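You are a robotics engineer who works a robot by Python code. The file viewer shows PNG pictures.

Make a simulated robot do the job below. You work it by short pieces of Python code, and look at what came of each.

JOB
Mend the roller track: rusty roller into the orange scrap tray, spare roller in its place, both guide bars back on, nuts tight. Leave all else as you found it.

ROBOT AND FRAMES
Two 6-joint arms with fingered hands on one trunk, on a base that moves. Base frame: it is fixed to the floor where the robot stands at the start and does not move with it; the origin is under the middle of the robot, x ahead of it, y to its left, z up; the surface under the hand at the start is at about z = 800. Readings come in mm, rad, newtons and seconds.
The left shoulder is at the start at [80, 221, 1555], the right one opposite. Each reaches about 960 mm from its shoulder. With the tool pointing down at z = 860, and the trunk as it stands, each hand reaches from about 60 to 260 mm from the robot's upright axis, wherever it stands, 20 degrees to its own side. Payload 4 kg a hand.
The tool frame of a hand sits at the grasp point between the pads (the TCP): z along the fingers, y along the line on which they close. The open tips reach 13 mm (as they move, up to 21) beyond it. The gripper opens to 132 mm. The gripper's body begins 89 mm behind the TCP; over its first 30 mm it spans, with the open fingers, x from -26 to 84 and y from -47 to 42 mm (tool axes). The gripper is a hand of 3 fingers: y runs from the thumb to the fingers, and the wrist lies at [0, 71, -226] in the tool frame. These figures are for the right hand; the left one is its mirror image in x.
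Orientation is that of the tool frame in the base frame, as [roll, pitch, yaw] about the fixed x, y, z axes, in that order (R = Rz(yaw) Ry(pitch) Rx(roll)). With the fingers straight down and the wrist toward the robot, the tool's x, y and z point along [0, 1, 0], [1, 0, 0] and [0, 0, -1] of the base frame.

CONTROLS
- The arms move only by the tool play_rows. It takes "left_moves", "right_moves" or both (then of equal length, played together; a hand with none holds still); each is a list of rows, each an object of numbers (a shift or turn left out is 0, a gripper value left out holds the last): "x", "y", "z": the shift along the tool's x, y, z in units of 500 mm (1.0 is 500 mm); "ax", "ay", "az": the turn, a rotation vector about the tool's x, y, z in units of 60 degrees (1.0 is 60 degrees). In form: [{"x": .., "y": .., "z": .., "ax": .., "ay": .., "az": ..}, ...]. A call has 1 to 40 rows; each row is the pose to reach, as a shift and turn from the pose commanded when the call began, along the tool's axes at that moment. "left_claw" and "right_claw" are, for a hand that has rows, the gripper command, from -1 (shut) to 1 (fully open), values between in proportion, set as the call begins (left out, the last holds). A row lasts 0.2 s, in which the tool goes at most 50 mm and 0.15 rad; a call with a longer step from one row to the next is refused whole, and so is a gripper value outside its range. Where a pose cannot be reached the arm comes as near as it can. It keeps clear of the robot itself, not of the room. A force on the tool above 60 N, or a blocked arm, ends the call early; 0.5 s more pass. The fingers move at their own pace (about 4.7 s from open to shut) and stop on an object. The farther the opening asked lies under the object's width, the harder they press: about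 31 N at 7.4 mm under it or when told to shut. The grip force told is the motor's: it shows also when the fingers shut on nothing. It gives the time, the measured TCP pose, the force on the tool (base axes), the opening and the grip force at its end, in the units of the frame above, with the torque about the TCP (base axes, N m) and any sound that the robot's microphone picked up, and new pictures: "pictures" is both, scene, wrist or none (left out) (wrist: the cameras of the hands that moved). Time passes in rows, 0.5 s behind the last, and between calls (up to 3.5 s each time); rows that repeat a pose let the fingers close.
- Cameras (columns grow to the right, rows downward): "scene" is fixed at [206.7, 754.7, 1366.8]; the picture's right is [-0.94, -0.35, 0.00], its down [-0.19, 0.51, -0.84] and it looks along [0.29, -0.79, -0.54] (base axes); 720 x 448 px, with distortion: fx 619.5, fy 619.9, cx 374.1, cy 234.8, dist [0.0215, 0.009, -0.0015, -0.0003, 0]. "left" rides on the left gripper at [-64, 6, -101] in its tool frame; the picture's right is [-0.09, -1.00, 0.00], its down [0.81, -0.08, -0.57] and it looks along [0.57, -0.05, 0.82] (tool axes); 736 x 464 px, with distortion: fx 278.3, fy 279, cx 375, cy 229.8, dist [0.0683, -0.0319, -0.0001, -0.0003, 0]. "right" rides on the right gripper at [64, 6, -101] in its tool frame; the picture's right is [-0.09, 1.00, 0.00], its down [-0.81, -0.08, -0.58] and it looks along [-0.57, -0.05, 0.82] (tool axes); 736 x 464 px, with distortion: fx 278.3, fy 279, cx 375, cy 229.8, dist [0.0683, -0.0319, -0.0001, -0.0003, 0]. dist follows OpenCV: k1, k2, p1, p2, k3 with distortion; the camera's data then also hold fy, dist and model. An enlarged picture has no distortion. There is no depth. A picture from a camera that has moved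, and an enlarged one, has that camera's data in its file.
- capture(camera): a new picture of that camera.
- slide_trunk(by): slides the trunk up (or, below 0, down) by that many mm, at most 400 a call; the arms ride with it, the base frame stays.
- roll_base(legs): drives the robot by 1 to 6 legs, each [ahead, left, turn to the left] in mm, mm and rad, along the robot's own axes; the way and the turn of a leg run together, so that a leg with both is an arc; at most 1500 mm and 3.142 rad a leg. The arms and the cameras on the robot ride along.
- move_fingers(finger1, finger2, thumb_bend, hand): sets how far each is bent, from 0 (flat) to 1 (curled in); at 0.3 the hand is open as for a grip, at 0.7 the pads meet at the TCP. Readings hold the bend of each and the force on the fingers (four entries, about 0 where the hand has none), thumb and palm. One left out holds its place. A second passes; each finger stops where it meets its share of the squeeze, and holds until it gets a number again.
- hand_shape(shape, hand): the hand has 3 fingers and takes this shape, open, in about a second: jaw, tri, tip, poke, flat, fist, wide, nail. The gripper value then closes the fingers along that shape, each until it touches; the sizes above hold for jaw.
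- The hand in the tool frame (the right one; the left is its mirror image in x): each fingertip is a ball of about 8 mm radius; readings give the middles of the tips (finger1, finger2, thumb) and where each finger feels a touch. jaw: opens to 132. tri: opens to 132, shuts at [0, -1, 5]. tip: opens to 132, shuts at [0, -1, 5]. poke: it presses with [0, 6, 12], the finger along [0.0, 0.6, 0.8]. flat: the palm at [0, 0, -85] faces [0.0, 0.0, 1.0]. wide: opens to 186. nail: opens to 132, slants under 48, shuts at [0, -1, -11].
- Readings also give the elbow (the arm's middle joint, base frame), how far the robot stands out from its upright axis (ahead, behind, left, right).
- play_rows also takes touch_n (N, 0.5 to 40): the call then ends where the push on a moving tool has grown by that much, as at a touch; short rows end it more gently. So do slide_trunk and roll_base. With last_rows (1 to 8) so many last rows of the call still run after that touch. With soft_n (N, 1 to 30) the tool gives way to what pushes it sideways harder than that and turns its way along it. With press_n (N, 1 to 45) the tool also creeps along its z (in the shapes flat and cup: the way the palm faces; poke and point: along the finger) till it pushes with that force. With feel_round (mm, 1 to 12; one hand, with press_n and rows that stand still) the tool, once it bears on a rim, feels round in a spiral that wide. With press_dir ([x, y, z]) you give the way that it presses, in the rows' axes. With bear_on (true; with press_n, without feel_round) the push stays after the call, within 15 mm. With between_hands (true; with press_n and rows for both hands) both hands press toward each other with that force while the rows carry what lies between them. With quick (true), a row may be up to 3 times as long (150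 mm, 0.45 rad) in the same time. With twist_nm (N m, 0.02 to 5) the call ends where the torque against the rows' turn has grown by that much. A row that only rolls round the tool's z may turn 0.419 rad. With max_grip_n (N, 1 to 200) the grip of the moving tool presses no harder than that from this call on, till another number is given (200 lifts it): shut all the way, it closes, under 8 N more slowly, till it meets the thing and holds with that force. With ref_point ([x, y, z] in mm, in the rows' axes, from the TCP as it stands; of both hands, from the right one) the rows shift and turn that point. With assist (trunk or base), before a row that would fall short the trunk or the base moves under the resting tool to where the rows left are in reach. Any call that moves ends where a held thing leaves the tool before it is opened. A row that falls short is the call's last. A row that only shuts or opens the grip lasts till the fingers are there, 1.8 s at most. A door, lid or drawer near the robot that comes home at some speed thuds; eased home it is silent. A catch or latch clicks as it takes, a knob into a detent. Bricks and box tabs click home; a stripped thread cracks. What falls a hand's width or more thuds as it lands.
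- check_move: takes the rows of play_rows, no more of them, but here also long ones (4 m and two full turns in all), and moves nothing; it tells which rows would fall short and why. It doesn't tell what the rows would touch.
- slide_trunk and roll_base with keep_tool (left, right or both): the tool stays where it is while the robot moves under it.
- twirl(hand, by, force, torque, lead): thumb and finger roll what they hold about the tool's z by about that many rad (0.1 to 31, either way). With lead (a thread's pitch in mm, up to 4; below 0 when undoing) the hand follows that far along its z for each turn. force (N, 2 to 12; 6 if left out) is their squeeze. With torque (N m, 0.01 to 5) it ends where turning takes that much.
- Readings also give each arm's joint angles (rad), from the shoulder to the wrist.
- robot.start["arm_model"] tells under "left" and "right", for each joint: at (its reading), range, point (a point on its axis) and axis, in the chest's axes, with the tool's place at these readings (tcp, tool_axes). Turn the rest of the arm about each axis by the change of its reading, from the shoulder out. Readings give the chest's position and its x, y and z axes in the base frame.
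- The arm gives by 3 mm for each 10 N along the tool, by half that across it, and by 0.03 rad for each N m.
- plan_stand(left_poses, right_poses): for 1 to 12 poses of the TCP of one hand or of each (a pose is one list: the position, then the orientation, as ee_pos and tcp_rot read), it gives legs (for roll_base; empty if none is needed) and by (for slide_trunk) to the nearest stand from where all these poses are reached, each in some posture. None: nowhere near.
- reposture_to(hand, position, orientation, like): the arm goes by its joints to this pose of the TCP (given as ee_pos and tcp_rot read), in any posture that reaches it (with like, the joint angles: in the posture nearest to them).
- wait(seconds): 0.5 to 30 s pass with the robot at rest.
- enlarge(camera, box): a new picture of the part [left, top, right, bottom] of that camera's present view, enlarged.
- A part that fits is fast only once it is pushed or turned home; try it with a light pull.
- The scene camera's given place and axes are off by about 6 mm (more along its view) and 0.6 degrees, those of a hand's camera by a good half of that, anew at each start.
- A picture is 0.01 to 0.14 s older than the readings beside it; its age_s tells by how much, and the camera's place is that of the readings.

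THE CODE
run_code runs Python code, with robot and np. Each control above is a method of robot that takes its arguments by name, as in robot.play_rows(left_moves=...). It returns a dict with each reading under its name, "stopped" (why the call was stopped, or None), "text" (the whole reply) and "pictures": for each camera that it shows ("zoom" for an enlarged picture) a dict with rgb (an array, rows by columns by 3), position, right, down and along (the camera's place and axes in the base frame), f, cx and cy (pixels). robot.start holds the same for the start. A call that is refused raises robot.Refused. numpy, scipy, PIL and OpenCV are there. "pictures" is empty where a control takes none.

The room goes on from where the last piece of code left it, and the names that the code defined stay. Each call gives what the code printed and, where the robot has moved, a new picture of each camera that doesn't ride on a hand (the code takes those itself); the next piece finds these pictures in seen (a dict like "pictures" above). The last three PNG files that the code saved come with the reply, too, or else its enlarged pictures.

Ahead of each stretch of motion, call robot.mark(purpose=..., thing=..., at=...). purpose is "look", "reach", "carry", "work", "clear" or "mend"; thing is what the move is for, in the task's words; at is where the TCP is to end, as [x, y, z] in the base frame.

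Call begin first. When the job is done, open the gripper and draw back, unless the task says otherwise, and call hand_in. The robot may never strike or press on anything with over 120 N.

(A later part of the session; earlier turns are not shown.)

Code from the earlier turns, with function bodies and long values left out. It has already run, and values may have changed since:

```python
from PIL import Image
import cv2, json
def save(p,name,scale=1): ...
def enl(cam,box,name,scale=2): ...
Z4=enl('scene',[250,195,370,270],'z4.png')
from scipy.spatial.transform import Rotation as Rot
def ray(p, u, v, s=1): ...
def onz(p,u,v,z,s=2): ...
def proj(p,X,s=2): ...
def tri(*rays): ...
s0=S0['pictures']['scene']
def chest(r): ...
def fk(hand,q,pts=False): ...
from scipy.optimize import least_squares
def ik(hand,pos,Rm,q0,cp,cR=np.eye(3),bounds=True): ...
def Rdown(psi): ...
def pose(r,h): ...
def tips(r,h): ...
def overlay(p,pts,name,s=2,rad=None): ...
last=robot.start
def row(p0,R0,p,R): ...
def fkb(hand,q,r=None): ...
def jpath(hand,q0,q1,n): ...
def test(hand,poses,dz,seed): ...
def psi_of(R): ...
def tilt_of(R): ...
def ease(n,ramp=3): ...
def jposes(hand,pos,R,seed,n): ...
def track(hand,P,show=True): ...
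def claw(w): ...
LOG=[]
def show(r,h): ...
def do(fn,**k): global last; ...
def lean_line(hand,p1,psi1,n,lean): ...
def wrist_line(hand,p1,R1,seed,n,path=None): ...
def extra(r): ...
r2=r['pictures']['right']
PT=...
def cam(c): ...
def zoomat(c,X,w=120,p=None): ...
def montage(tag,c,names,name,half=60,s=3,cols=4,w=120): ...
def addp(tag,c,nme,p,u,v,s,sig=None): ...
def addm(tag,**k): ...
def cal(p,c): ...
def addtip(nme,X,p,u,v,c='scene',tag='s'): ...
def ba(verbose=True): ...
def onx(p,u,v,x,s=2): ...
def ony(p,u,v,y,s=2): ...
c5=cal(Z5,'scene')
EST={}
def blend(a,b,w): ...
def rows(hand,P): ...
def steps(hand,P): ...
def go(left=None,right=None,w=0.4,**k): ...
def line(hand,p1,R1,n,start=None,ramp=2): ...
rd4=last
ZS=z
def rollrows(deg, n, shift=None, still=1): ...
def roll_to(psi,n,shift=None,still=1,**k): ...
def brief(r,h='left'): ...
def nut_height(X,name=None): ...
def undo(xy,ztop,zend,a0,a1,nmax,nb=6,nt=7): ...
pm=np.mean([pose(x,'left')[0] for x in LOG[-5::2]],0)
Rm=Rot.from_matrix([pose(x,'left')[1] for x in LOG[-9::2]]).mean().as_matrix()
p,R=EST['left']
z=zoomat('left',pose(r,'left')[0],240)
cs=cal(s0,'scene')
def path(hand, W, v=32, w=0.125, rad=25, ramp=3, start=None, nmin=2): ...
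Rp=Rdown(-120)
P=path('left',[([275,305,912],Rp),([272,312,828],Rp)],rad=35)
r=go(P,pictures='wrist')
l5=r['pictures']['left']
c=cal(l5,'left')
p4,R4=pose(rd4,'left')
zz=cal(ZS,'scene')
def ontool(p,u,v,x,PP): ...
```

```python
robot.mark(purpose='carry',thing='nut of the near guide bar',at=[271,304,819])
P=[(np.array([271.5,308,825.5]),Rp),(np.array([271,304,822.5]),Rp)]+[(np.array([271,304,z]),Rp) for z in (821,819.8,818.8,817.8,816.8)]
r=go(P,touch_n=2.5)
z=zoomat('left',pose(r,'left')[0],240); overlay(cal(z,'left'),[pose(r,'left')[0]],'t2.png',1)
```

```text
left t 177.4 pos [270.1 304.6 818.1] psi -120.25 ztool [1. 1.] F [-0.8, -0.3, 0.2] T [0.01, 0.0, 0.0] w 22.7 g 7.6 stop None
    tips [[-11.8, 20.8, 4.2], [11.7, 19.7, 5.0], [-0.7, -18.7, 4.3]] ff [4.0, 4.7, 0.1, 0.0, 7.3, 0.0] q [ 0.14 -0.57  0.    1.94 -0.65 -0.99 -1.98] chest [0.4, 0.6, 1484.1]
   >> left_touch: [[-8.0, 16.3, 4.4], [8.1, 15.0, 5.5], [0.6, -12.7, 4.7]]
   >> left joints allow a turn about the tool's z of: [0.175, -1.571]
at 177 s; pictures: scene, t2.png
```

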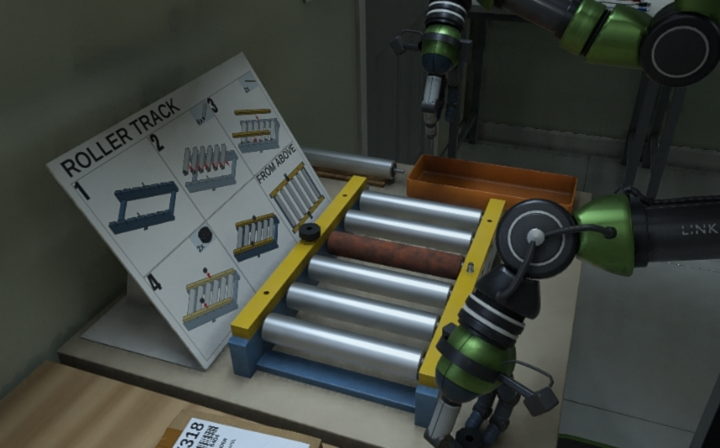

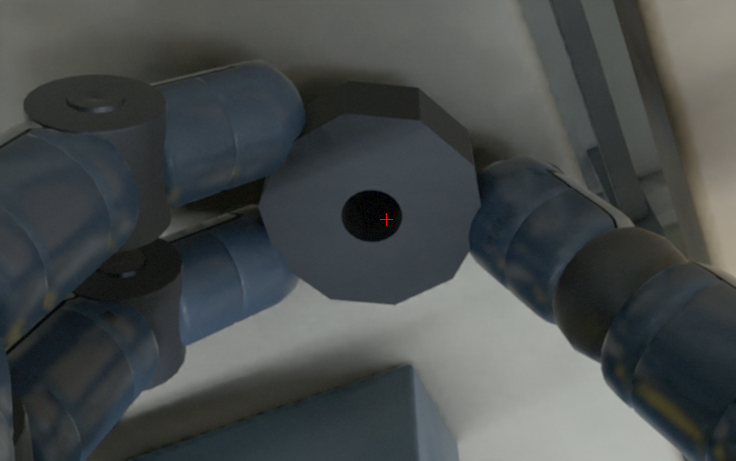

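```python
p,R=EST['left']
r=go([(p-[0,0,d],R) for d in (0.8,1.6,2.4,3.0)],touch_n=2)
```

```text
left t 178.4 pos [270.2 304.2 817.7] psi -120.02 ztool [1. 1.] F [-0.9, 0.3, 1.5] T [-0.01, 0.01, 0.02] w 22.7 g 7.9 stop stopped in row 3 (left hand): the force on the tool changed by as much as was asked; the commanded pose now lies on the row's line, as far along as the tool got
    tips [[-11.8, 20.8, 4.2], [11.7, 19.7, 5.0], [-0.7, -18.7, 4.3]] ff [4.2, 4.6, 0.0, 0.0, 7.8, 0.0] q [ 0.14 -0.57  0.    1.94 -0.65 -1.   -1.98] chest [0.3, 0.6, 1484.1]
   >> left_touch: [[-8.4, 16.5, 5.0], [8.6, 15.2, 5.0], [0.3, -12.9, 4.3]]
   >> left joints allow a turn about the tool's z of: [0.175, -1.571]
   >> stopped in row 3 (left hand): the force on the tool changed by as much as was asked; the commanded pose now lies on the row's line, as far along as the tool got
at 178 s; pictures: scene
```

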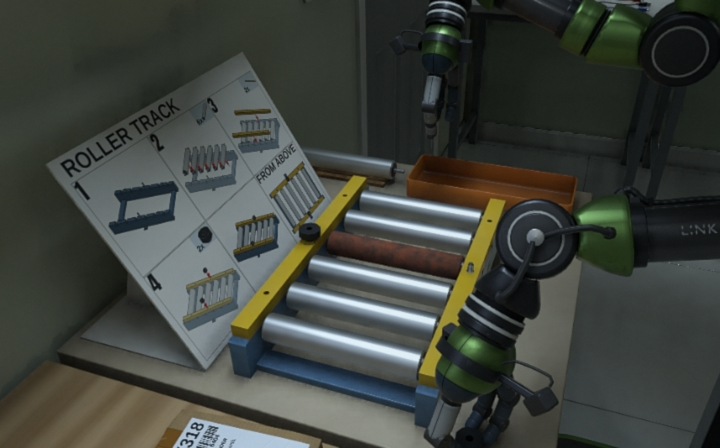

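```python
def avg(rs,h='left'):
    return np.mean([pose(x,h)[0] for x in rs],0),Rot.from_matrix([pose(x,h)[1] for x in rs]).mean().as_matrix()
EST['left']=(np.array([270.5,304.3,817.3]),avg(LOG[-3:])[1]); PARK_N=EST['left']
p,R=EST['left']
robot.mark(purpose='reach',thing='nut of the far guide bar',at=[556.2,81.4,891.3])
Rf=Rdown(-187); tf=np.array([556.2,81.4,891.3])-Rf[:,1]*0.5
P=[(p,R)]+path('left',[([270.5,304.3,925],R),([tf[0],tf[1],935],Rf),(tf,Rf)],rad=[30,22],v=36); print(len(P),steps('left',P)); track('left',P)
r=go(P,left_claw=claw(42))
z=zoomat('scene',PT['nutF']); overlay(cal(z,'scene'),tips(last,'left'),'t1.png',2,8)
z=zoomat('left',PT['nutF'],240); overlay(cal(z,'left'),list(tips(last,'left'))+[PT['nutF']],'t2.png',2,8); ZF=z; rdF=r
print(nut_height(PT['nutF']))
```

```text
18 (np.float64(34.36188799104575), 0.11048693096411928)
left min [-0.31 -0.6   0.    1.54 -0.64 -1.28 -2.93  0.  ] max [ 0.14  0.13  0.    2.25 -0.13 -0.99 -1.99  0.  ] maxstep 0.1063992580178641
left t 183.4 pos [557.4  82.8 891.9] psi 173.11 ztool [-3.  0.] F [-0.4, 0.3, 0.8] T [-0.02, 0.01, -0.02] w 40.4 g 0.1 stop None
    tips [[-12.2, 29.3, 4.7], [11.6, 28.5, 6.3], [0.7, -30.0, 4.8]] ff [0.0, 0.0, 0.0, 0.0, 0.0, 0.0] q [-0.31  0.12  0.    1.57 -0.14 -1.   -2.92] chest [1.8, 0.4, 1483.7]
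   >> left joints allow a turn about the tool's z of: [0.0, -1.92]
(array([556.41,  81.39, 891.17]), 0.8)
at 183 s; pictures: scene, t1.png, t2.png
```

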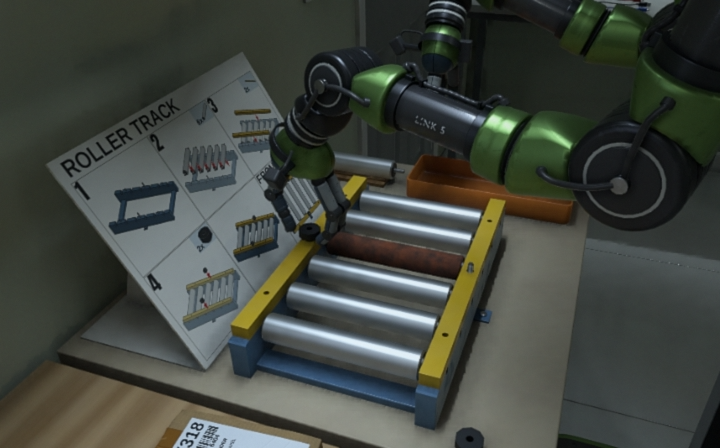

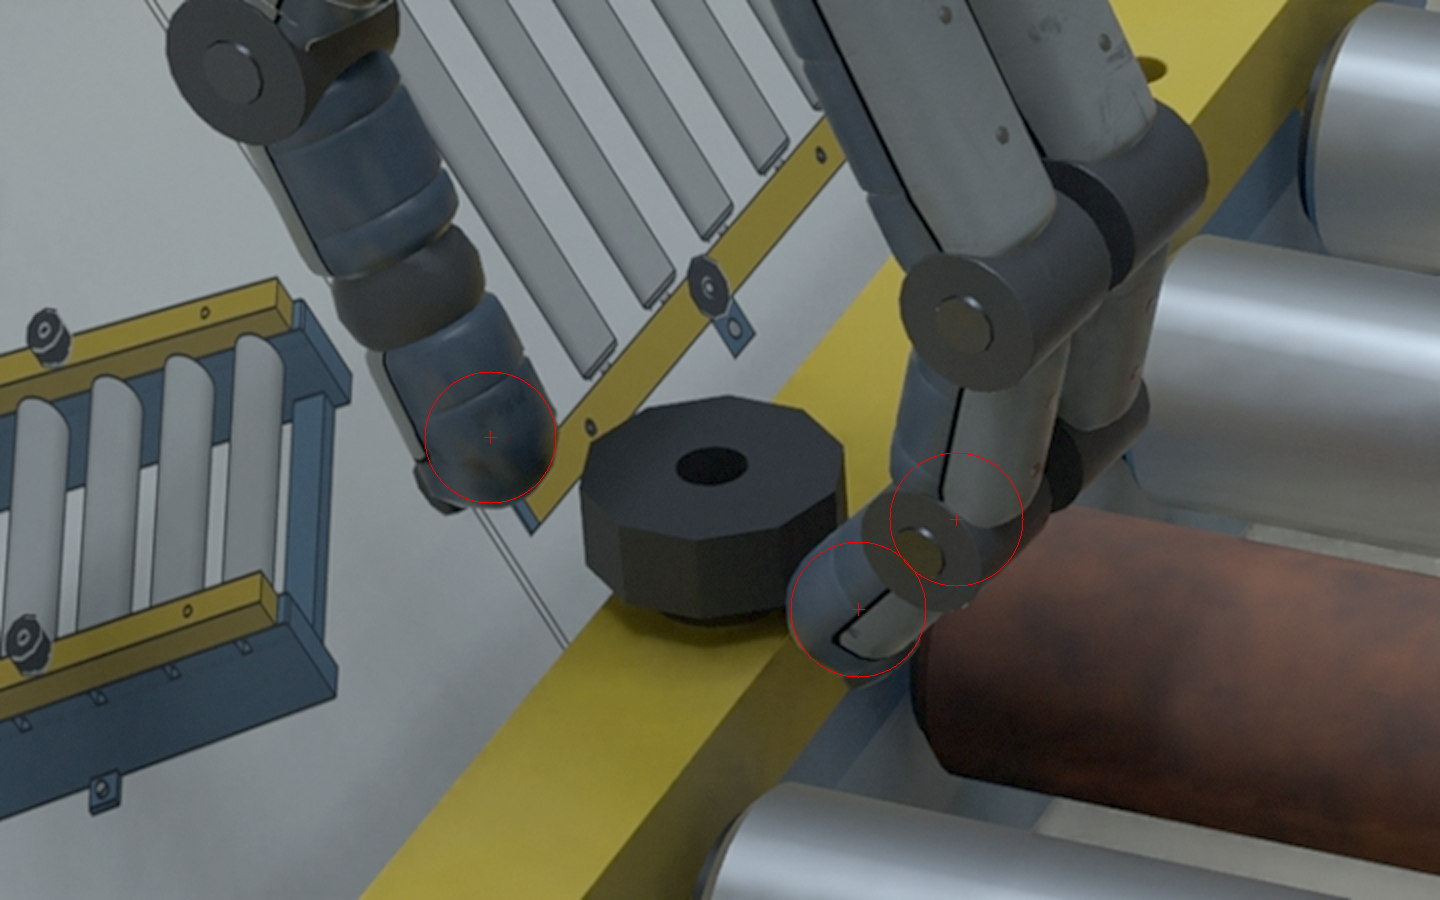

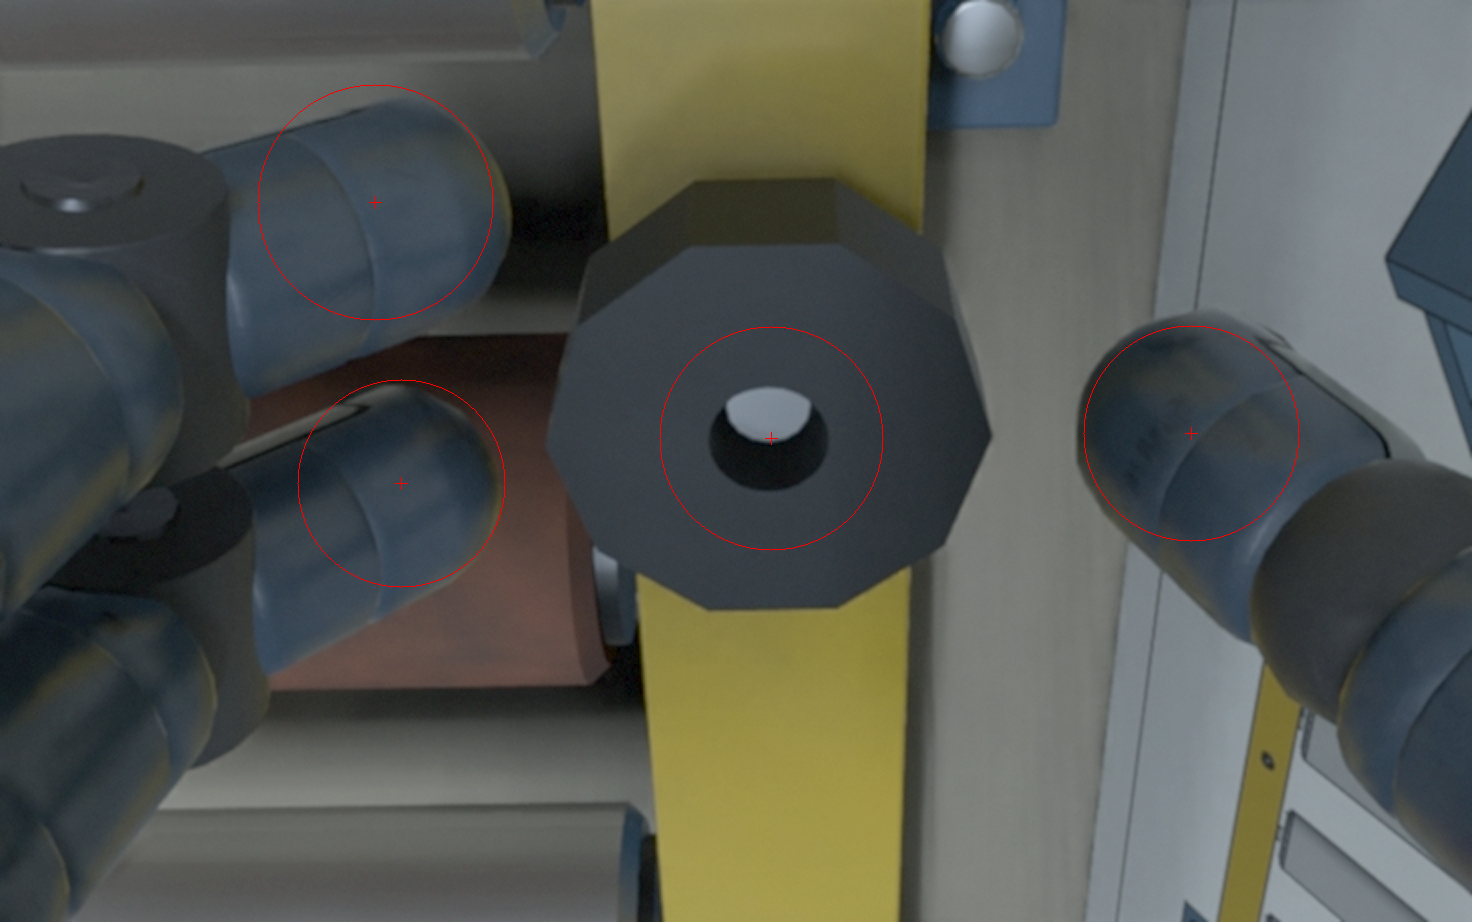

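```python
addp('lF','left','nutF',ZF,769,438,2)
robot.mark(purpose='work',thing='nut of the far guide bar',at=[556.3,81.4,896.6])
FXY=np.array([556.3,81.4])
def roll_to(psi,n,shift=None,still=1,pre=None,**k):
    deg=(psi-psi_of(EST['left'][1])+180)%360-180
    rr,e=rollrows(deg,n,shift,still)
    if pre is not None:
        d=EST['left'][1].T@np.array(pre,float)/500; rr=[dict(x,x=float(d[0]),y=float(d[1]),z=float(d[2])) for x in [{'az':0.0}]+rr]; e=(e[0]+pre,e[1])
    c=robot.check_move(left_moves=rr); assert 'every row is in reach' in c['text'],c['text']
    r=do(robot.play_rows,left_moves=rr,**k)
    EST['left']=pose(r,'left') if r['stopped'] else e
    return r
r=roll_to(-78,9,pre=[-0.8,-1.1,-0.2],left_claw=-1,max_grip_n=12,twist_nm=0.15); print(brief(r)); extra(r)
print(nut_height(PT['nutF'],'t1.png'))
z=zoomat('left',PT['nutF'],240); overlay(cal(z,'left'),[PT['nutF']],'t2.png',1)
```

```text
186s [556.1  84.1 890.7] psi -77.7 F [-0.7  3.4  0.7] T [-0.04 -0.04 -0.03] w 21.8 g 12.1 
   >> left_touch: [[-8.2, 13.2, 4.9], [7.9, 13.5, 5.3], [-0.3, -13.6, 3.8]]
   >> left joints allow a turn about the tool's z of: [1.92, -0.175]
(array([554.46,  81.39, 892.  ]), 0.2)
at 186 s; pictures: scene, t1.png, t2.png
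```

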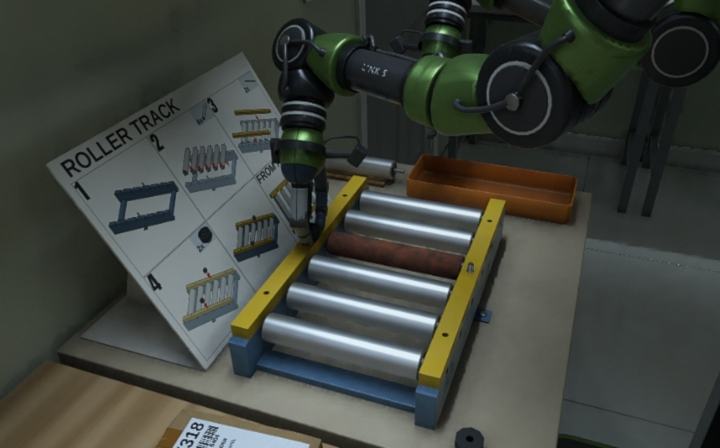

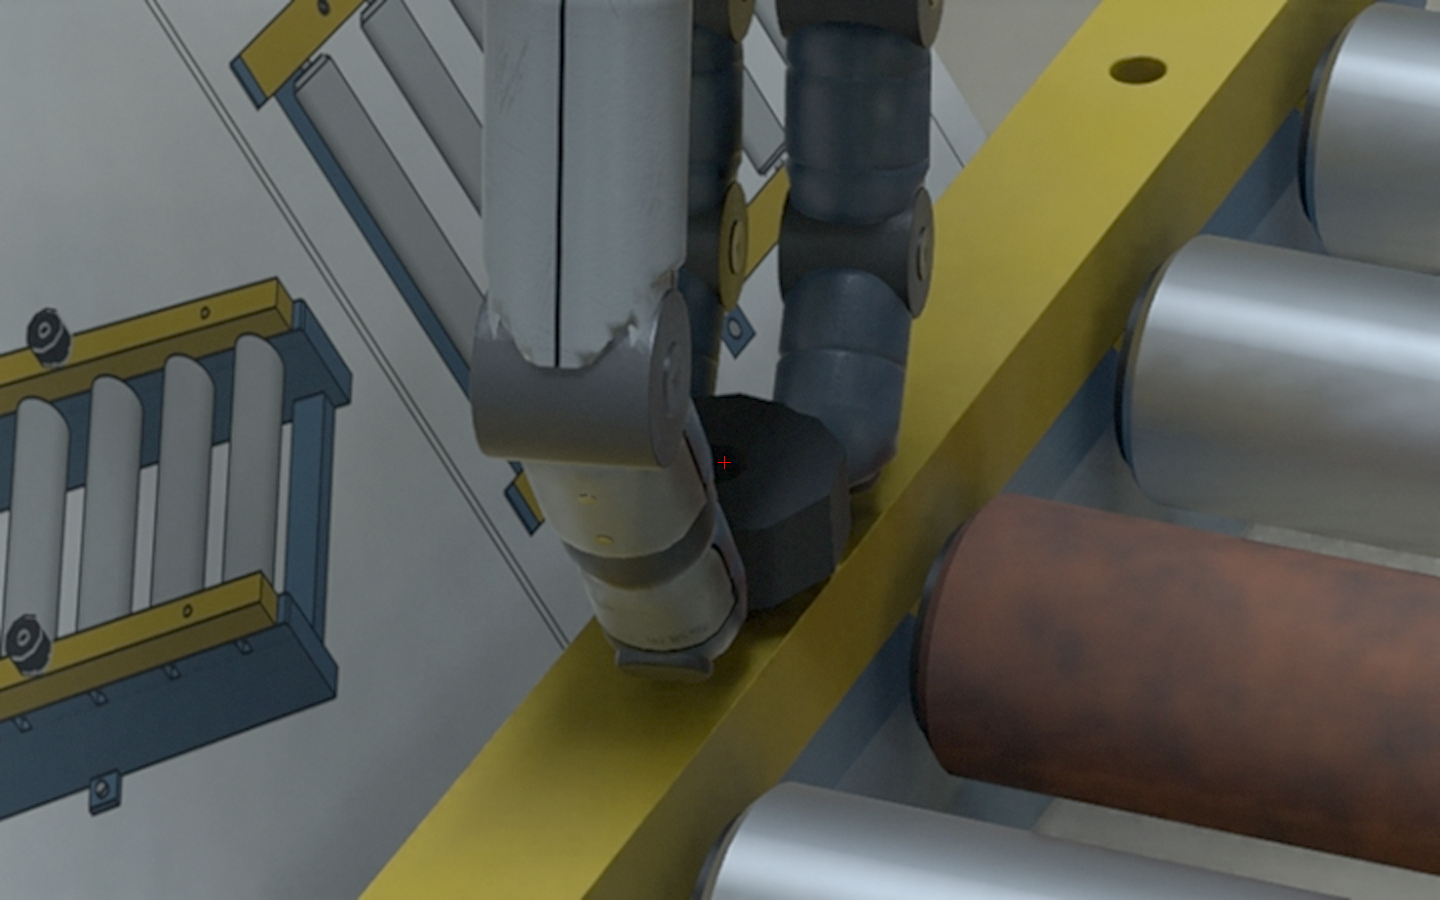

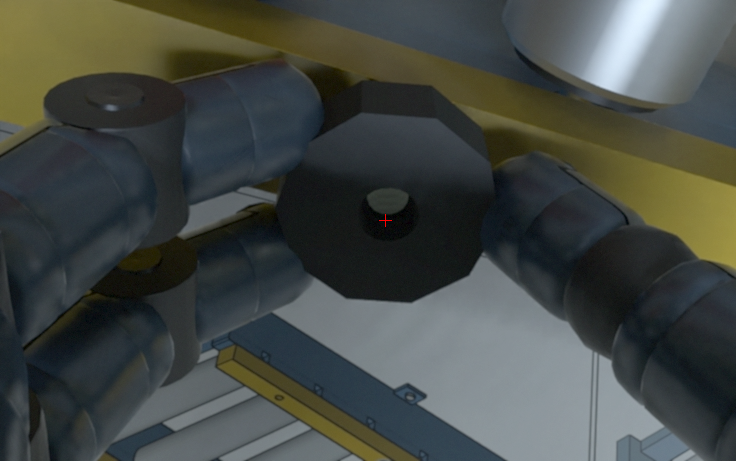

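```python
zt=undo(FXY,891.55,896.5,-186.5,-74,14,nb=6,nt=8); print(zt)
```

```text
Traceback (most recent call last):
  File "code29", line 2, in <module>
    zt=undo(FXY,891.55,896.5,-186.5,-74,14,nb=6,nt=8); print(zt)
  File "code21", line 18, in undo
    r=roll_to(a0,nb,shift=sh,left_claw=claw(41))
  File "code28", line 11, in roll_to
    r=do(robot.play_rows,left_moves=rr,**k)
  File "code11", line 10, in do
    r=fn(**k); last=r; LOG.append(r); return r
Refused: row 4 steps farther than a row can; nothing moved
at 186 s; pictures: scene
```

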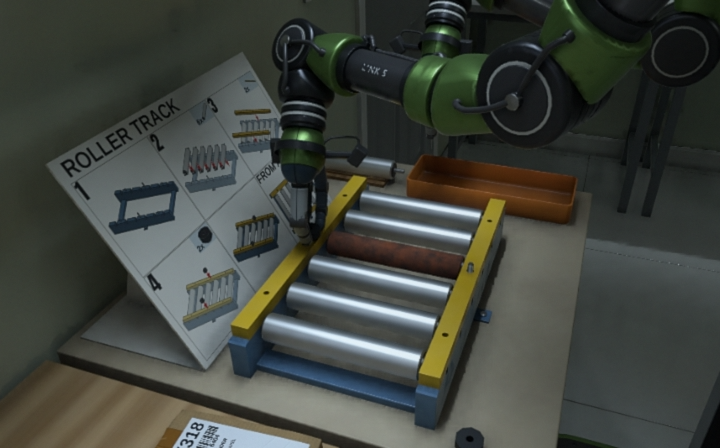

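```python
zt=undo(FXY,891.55,896.5,-186.5,-74,14,nb=7,nt=8); print(zt)
```

```text
[555.72  81.4  891.62] 0.8 | 193s [556.9  83.3 891.9] psi -73.8 F [-2.   3.2  0.1] T [-0.02  0.02 -0.07] w 25.5 g 8.0 
[556.19  81.4  891.92] 0.8 | 199s [555.3  83.3 893.1] psi -73.8 F [ 0.3  6.1 -0.1] T [ 0.06 -0.02 -0.03] w 24.9 g 8.4 
[556.05  81.4  892.32] 0.8 | 206s [557.3  82.8 892.9] psi -74.0 F [ 0.6  6.2 -0.8] T [ 0.02  0.01 -0.06] w 25.3 g 8.3 
[555.98  81.4  892.73] 0.8 | 213s [556.7  81.2 892.2] psi -73.8 F [0.9 4.6 0.4] T [ 0.02  0.01 -0.01] w 25.4 g 8.2 
[556.38  81.4  893.05] 0.8 | 220s [556.3  83.4 893.7] psi -73.3 F [0.  5.  0.4] T [-0.05 -0.01 -0.03] w 23.6 g 7.6 
[556.18  81.4  893.42] 0.8 | 227s [556.9  83.1 894. ] psi -73.6 F [-0.1  4.8 -0.5] T [ 0.05  0.01 -0.1 ] w 23.8 g 7.5 
[556.04  81.4  893.89] 0.8 | 234s [555.6  82.1 894.9] psi -73.9 F [1.5 5.5 0.7] T [ 0.06  0.03 -0.02] w 23.6 g 8.1 
[556.06  81.4  894.21] 0.8 | 241s [557.   82.8 894.1] psi -73.7 F [-0.1  4.4  0.6] T [ 0.06  0.01 -0.04] w 22.3 g 7.7 
[556.31  81.4  894.63] 0.8 | 248s [556.4  81.9 894.9] psi -73.7 F [1.1 5.7 1.7] T [ 0.03 -0.01 -0.05] w 23.8 g 8.2 
[556.39  81.4  894.88] 0.8 | 256s [556.9  82.6 895.4] psi -73.6 F [1.8 4.8 0.1] T [ 0.04 -0.01 -0.01] w 24.6 g 7.9 
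[555.91  81.4  895.45] 0.8 | 263s [555.9  82.8 895.3] psi -73.7 F [ 2.4  2.4 -0.1] T [ 0.03 -0.05 -0.04] w 24.0 g 7.9 
[555.92  81.4  895.87] 0.8 | 269s [557.5  82.9 897.2] psi -73.8 F [1.2 5.4 1.5] T [ 0.01  0.   -0.05] w 25.0 g 8.7 
[556.25  81.4  896.15] 0.8 | 276s [557.3  82.8 898.2] psi -73.7 F [2.5 5.7 0.4] T [ 0.07 -0.02 -0.01] w 23.5 g 7.7 
   >> left_touch: [[-8.6, 14.7, 4.4], [6.6, 15.2, 5.2], [-1.4, -15.3, 3.6]]
   >> left joints allow a turn about the tool's z of: [1.92, 0.0]
896.5453556462151
at 277 s; pictures: scene, t2.png
```

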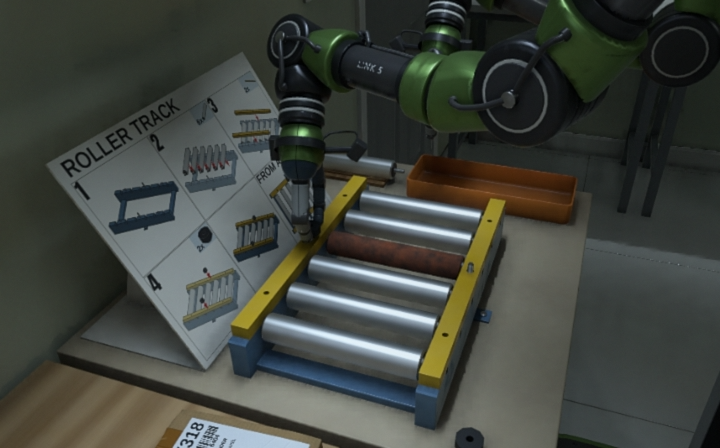

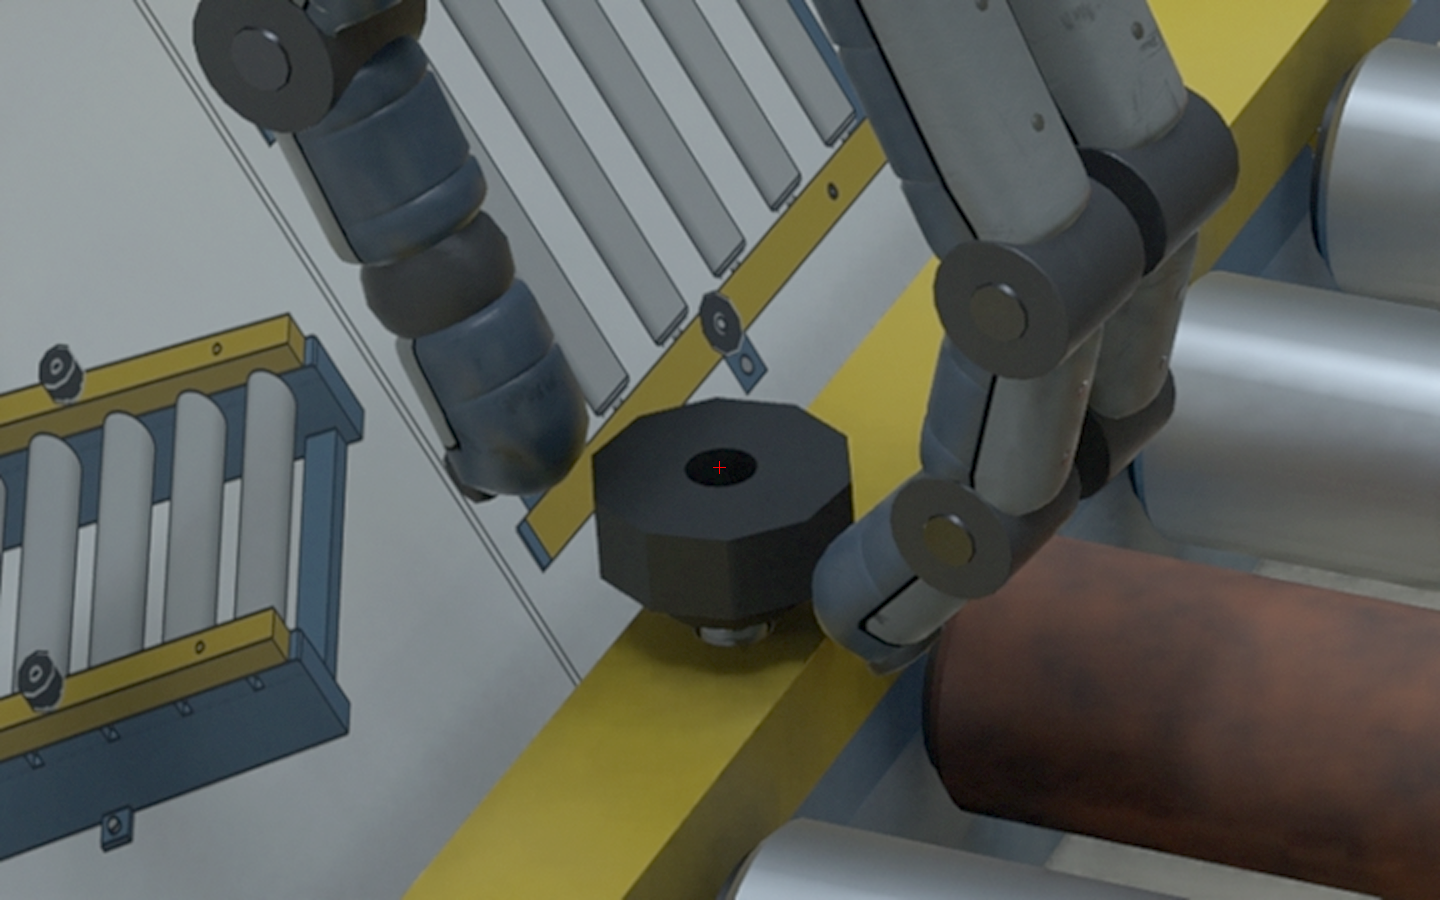

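```python
a=avg(LOG[-5::2]); print(a[0],a[1][:2,2]*1000,last['left_joint angles'])
EST['left']=(np.r_[a[0][:2]-[0.3,0.7],897.0],a[1]); p,R=EST['left']
robot.mark(purpose='carry',thing='nut of the far guide bar',at=[213,303,817.5])
Rz=lambda d: Rot.from_rotvec([0,0,np.radians(d)]).as_matrix()
P=[(p+[0.4,1.0,1.5],R),(p+[0.4,1.0,5],R),(p+[0.4,1.0,9.5],Rz(-2)@R),(p+[0.4,1.0,14],Rz(-5)@R)]
r=go(P,touch_n=5)
z=zoomat('scene',PT['nutF']+[0,0,10]); overlay(cal(z,'scene'),[],'t1.png',1)
z=zoomat('left',pose(r,'left')[0],240); overlay(cal(z,'left'),[pose(r,'left')[0]],'t2.png',1)
```

```text
[556.9   82.83 896.9 ] [3.55 3.32] [-0.394, 0.435, 0.0, 1.141, -0.579, -1.988, -1.018]
left t 278.0 pos [556.8  82.1 910.8] psi -78.94 ztool [-0.  1.] F [-0.3, -0.1, 0.6] T [-0.04, 0.01, -0.02] w 23.4 g 8.2 stop None
    tips [[-11.9, 21.7, 4.6], [12.1, 18.9, 4.6], [0.0, -19.8, 3.3]] ff [4.5, 3.6, 0.1, 0.1, 7.4, 0.0] q [-0.41  0.41  0.    1.21 -0.62 -1.98 -1.12] chest [2.4, -0.1, 1484.3]
   >> left_touch: [[-8.9, 16.9, 4.9], [6.4, 15.0, 4.7], [-1.8, -14.3, 4.4]]
   >> left joints allow a turn about the tool's z of: [1.92, 0.0]
at 278 s; pictures: scene, t1.png, t2.png
```

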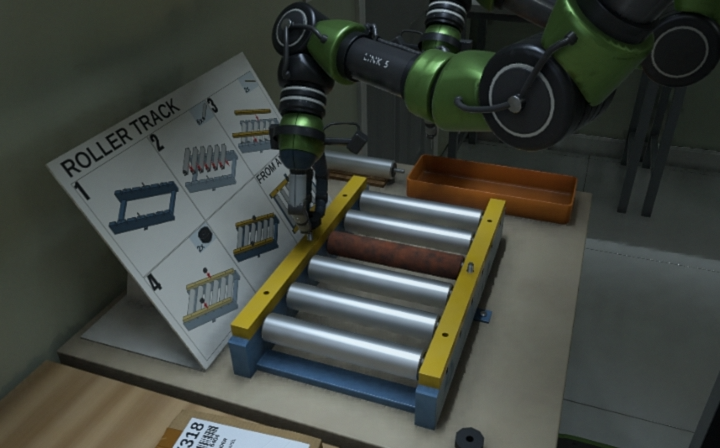

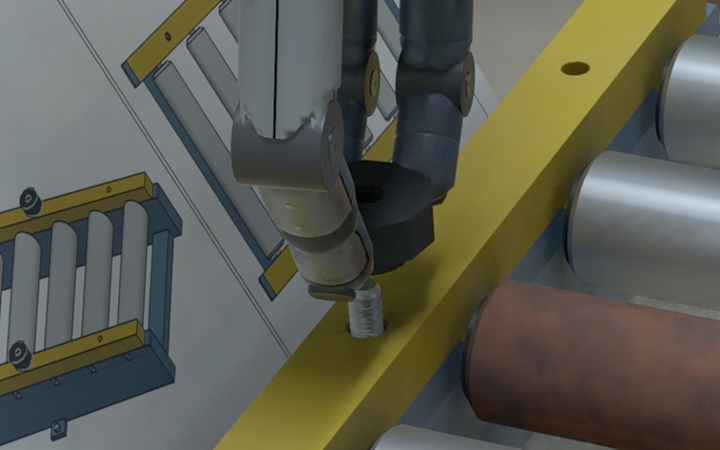

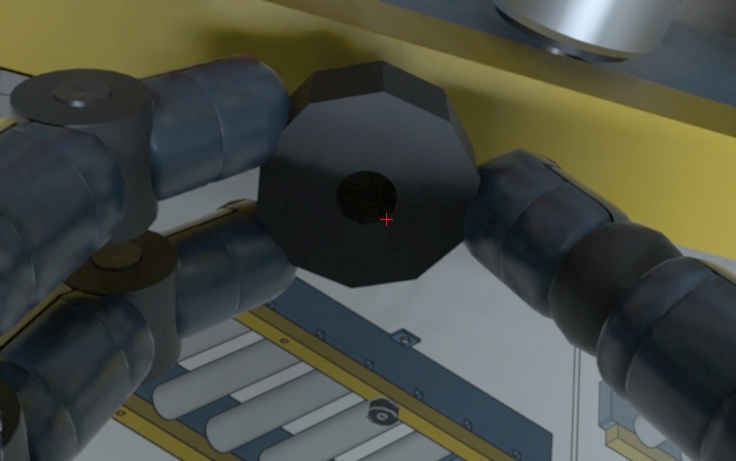

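```python
Rq=Rdown(-112)
P=path('left',[([490,128,916],Rdown(-108)),([215,303,916],Rq),([215,303,823],Rq)],rad=[25,40],v=36); print(len(P),steps('left',P)); track('left',P)
r=go(P)
r=go([(np.array([215,303,z]),Rq) for z in (821,819.3,818,817,816,815,814)],touch_n=2)
z=zoomat('left',pose(r,'left')[0],400); overlay(cal(z,'left'),[pose(r,'left')[0]],'t2.png',1)
```

```text
18 (np.float64(35.03734971237365), 0.12165746375027135)
left min [-0.4  -0.74  0.    1.21 -0.71 -1.96 -1.93  0.  ] max [ 0.16  0.41  0.    2.28 -0.63 -1.03 -1.15  0.  ] maxstep 0.13746724709162517
left t 282.1 pos [213.7 302.3 823. ] psi -111.60 ztool [-3. -3.] F [-0.4, 0.5, 0.2] T [0.03, 0.02, 0.0] w 24.7 g 8.3 stop None
    tips [[-11.9, 21.7, 4.6], [12.1, 18.9, 4.6], [0.0, -19.8, 3.3]] ff [5.1, 3.4, 0.0, 0.1, 7.8, 0.0] q [ 0.14 -0.7   0.    2.01 -0.7  -1.04 -1.81] chest [1.5, 0.0, 1484.9]
   >> left_touch: [[-8.9, 16.2, 4.4], [6.9, 14.8, 4.4], [-2.5, -14.4, 3.8]]
   >> left joints allow a turn about the tool's z of: [0.0, -1.571]
left t 283.8 pos [214.3 301.7 817.8] psi -112.12 ztool [-2. -2.] F [0.6, -0.6, 0.9] T [0.02, -0.02, 0.02] w 25.1 g 7.8 stop stopped in row 6 (left hand): the force on the tool changed by as much as was asked; the commanded pose now lies on the row's line, as far along as the tool got
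    tips [[-11.9, 20.9, 4.1], [12.1, 18.9, 4.6], [0.0, -19.8, 3.3]] ff [4.9, 3.6, 0.0, 0.1, 8.0, 0.1] q [ 0.14 -0.69  0.    1.99 -0.7  -1.03 -1.81] chest [1.6, 0.2, 1484.9]
   >> left_touch: [[-8.5, 16.6, 3.6], [6.2, 15.0, 5.2], [-1.4, -13.9, 4.7]]
   >> left joints allow a turn about the tool's z of: [0.0, -1.571]
   >> stopped in row 6 (left hand): the force on the tool changed by as much as was asked; the commanded pose now lies on the row's line, as far along as the tool got
at 284 s; pictures: scene, t2.png
```

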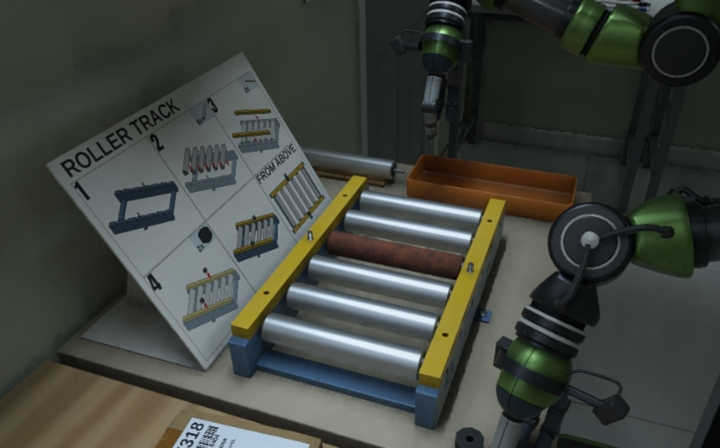

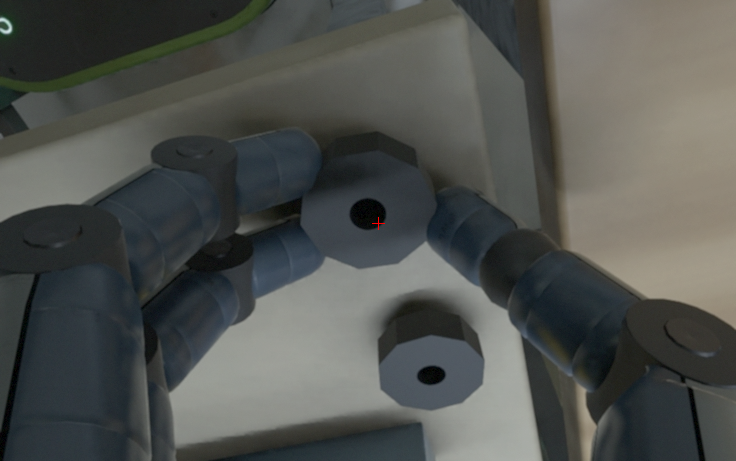

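```python
def cyl_lines(p,A,B,rad):
    o=np.array(p['position']); A=np.array(A,float);B=np.array(B,float); a=(B-A)/np.linalg.norm(B-A)
    w=o-A; w-=a*(w@a); d=np.linalg.norm(w); w/=d; t=np.cross(a,w); c=rad/d; s=np.sqrt(1-c*c)
    return [np.array([A+(B-A)*k+rad*(c*w+sg*s*t) for k in np.linspace(0,1,12)]) for sg in(1,-1)]
def draw(p,polys,name,s=2,gam=0.7):
    im=cv2.resize(np.asarray(p['rgb']).astype(np.uint8),None,fx=s,fy=s,interpolation=cv2.INTER_CUBIC); im=(255*(im/255.)**gam).astype(np.uint8)
    for P in polys:
        uv=proj(p,P,s)
        if np.abs(uv).max()<2e4: cv2.polylines(im,[np.round(uv*16).astype(np.int32)],False,(255,0,0),1,cv2.LINE_AA,4)
    Image.fromarray(im).save(name)
def circ(C,rad,ax=0):
    a=np.linspace(0,2*np.pi,41); U=np.eye(3); return np.array(C)+rad*(np.outer(np.cos(a),U[(ax+1)%3])+np.outer(np.sin(a),U[(ax+2)%3]))
def raydist(p,u,v,A,a=np.array([1,0,0.]),s=2):
    o,d=ray(p,u,v,s); n=np.cross(d,a); n/=np.linalg.norm(n); return abs((np.array(A)-o)@n)
cF=cal(ZF,'left'); c4=cal(Z4,'scene'); cr2=cal(r2,'right')
E=[(c5,0,187),(c5,600,303),(c5,0,491),(c5,550,604),(cF,500,336),(cF,500,686),(cr2,299,200),(cr2,217,200)]
s=least_squares(lambda x:[raydist(p,u,v,[0,x[0],x[1]])-x[2] for p,u,v in E],[49,850,20]); print(s.x,s.fun)
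RY,RZ,RR=s.x
polys=[]
for k in range(-2,4): polys+=cyl_lines(cr2,[341,RY+66*k,RZ],[537,RY+66*k,RZ],RR)
draw(cr2,polys,'t1.png')
polys=[]
for k in range(-2,4): polys+=cyl_lines(c4,[341,RY+66*k,RZ],[537,RY+66*k,RZ],RR)+[circ([537,RY+66*k,RZ],RR)]
draw(c4,polys,'t2.png')
```

```text
[ 47.51 849.15  17.11] [ 0.61  0.61  0.88  0.85  0.5   1.17 -2.31 -2.32]
at 284 s; pictures: t1.png, t2.png
```

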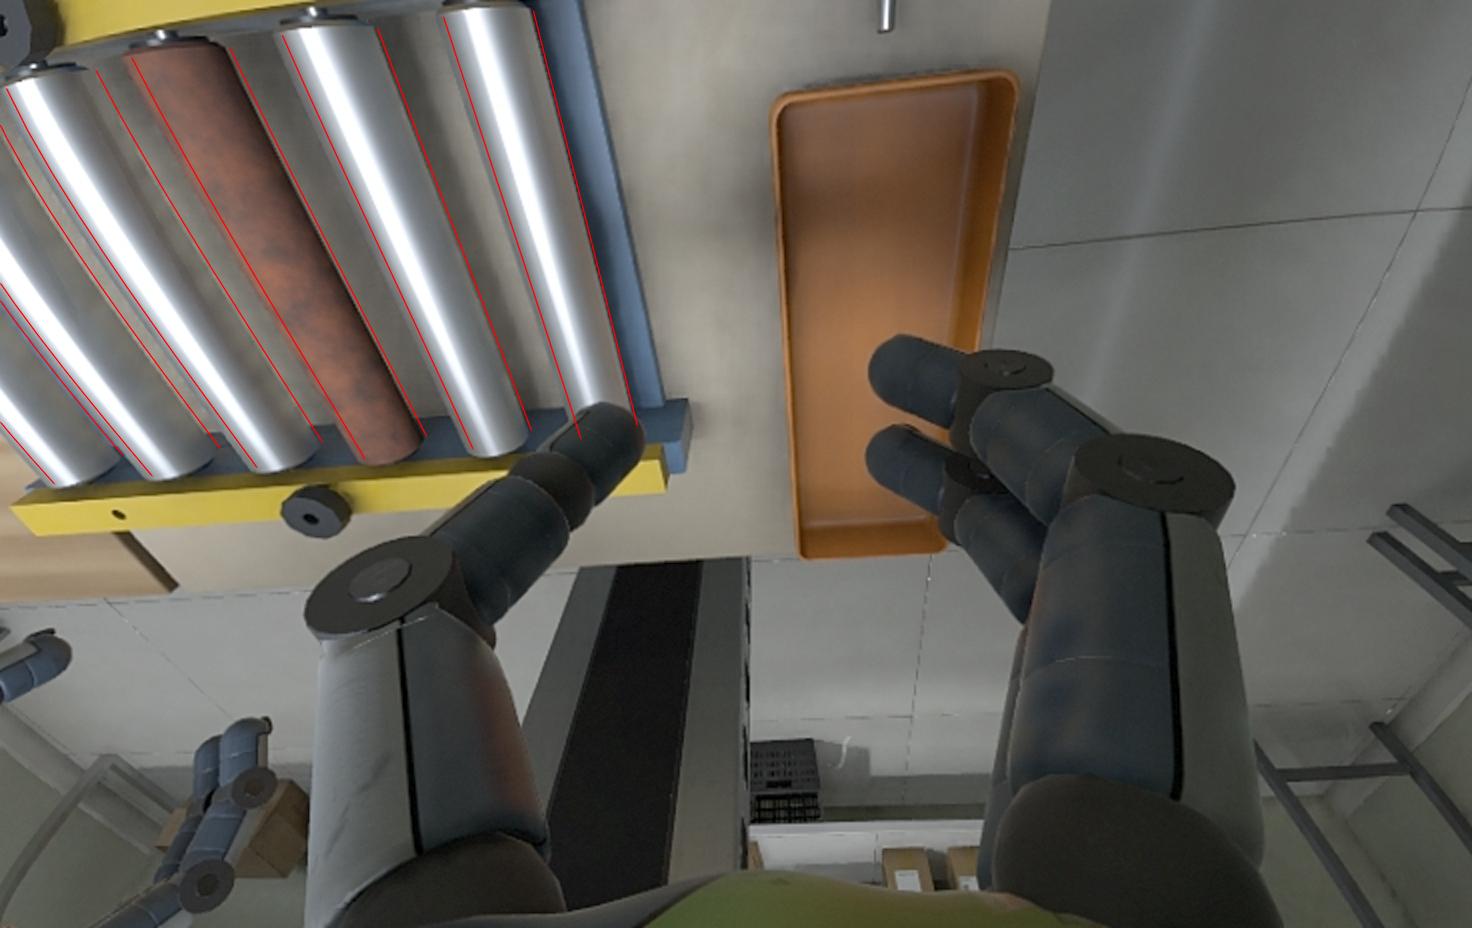

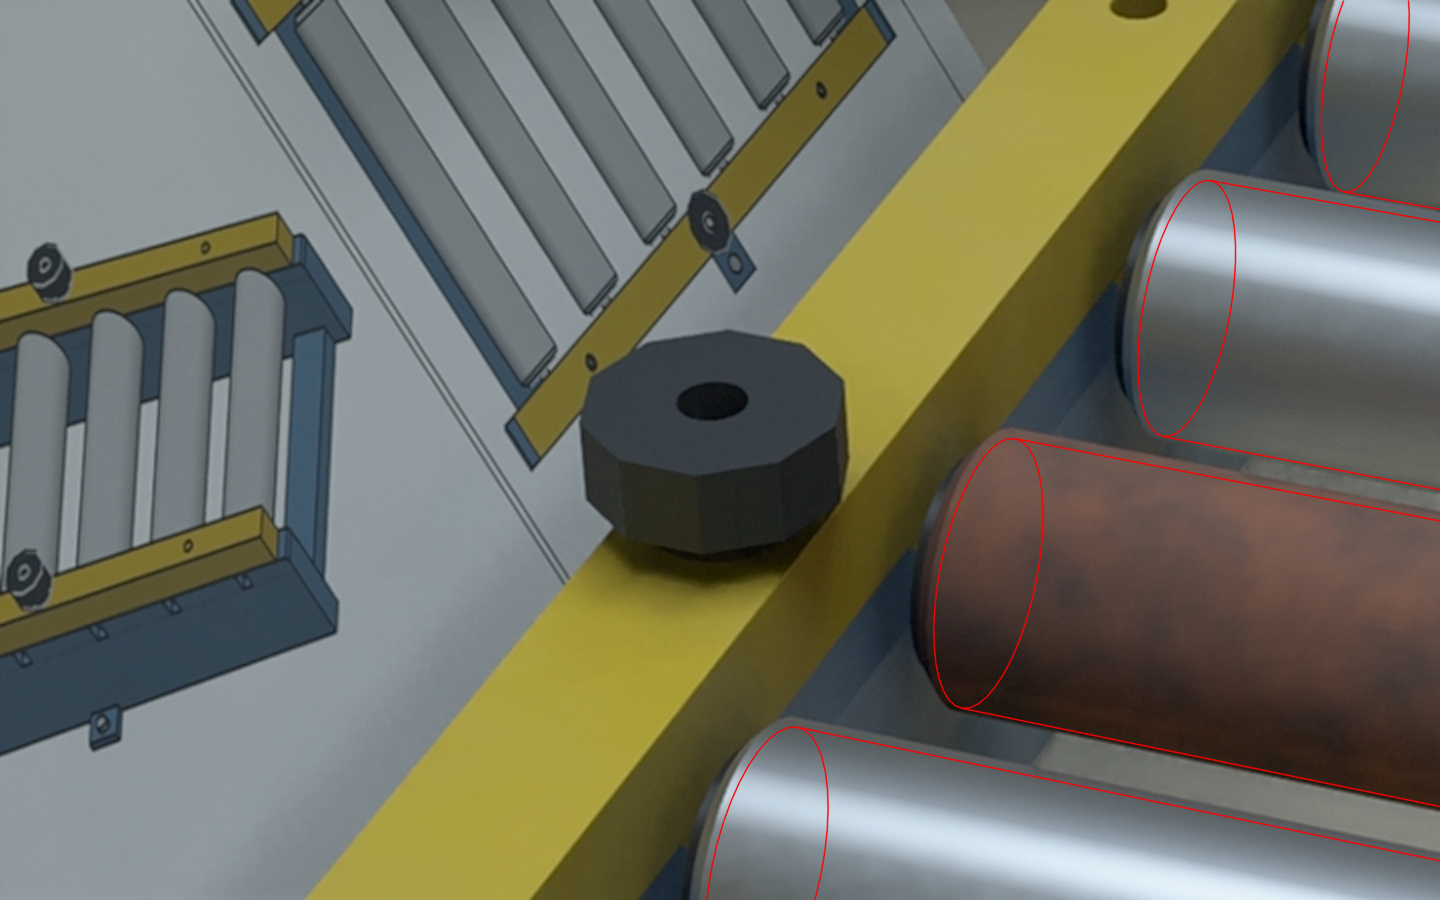

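```python
EST['left']=(np.array([214.2,302.2,817.3]),avg(LOG[-2:])[1]); PARK_F=EST['left']
p,R=EST['left']; Rb=Rdown(-180); tb=np.array([322.1,82,871.5])
robot.mark(purpose='reach',thing='near guide bar',at=tb.tolist())
P=[(p,R)]+path('left',[([214.2,302.2,885],R),([322.1,82,925],Rb),(tb+[0,0,3],Rb)],rad=[30,22],v=34); print(len(P),steps('left',P)); track('left',P)
print([x[0].round().tolist() for x in P])
r=go(P,left_claw=claw(41))
z=zoomat('scene',tb); overlay(cal(z,'scene'),tips(last,'left'),'t1.png',2,8)
z=zoomat('left',tb,240); overlay(cal(z,'left'),list(tips(last,'left'))+[PT['studN']],'t2.png',2,8); ZB=z; rdB=r
montage('l6','left',['hNR','cNRi','cNRo','studN'],'m2.png',half=90,s=2)
```

```text
16 (np.float64(29.810116596900357), 0.1231853858116553)
left min [-0.67 -0.73  0.    1.98 -0.7  -1.27 -2.39  0.  ] max [ 0.15 -0.43  0.    2.23 -0.45 -1.03 -1.82  0.  ] maxstep 0.15875560631627694
[[214.0, 302.0, 817.0], [214.0, 302.0, 825.0], [214.0, 302.0, 844.0], [216.0, 299.0, 874.0], [226.0, 277.0, 890.0], [238.0, 254.0, 894.0], [249.0, 231.0, 898.0], [260.0, 209.0, 902.0], [271.0, 186.0, 906.0], [282.0, 163.0, 910.0], [294.0, 140.0, 914.0], [305.0, 117.0, 919.0], [316.0, 95.0, 922.0], [322.0, 82.0, 901.0], [322.0, 82.0, 882.0], [322.0, 82.0, 874.0]]
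left t 288.4 pos [322.1  80.8 875.1] psi 179.70 ztool [5. 2.] F [0.2, -0.5, 0.2] T [0.03, 0.01, 0.02] w 41.2 g 0.1 stop None
    tips [[-12.7, 28.9, 5.7], [11.9, 27.7, 4.8], [0.1, -28.9, 4.3]] ff [0.0, 0.1, 0.0, 0.0, 0.0, 0.0] q [-0.69 -0.43  0.    2.04 -0.48 -1.08 -2.34] chest [2.0, 0.8, 1483.0]
   >> left joints allow a turn about the tool's z of: [0.349, -1.396]
at 288 s; pictures: scene, t1.png, t2.png, m2.png
```

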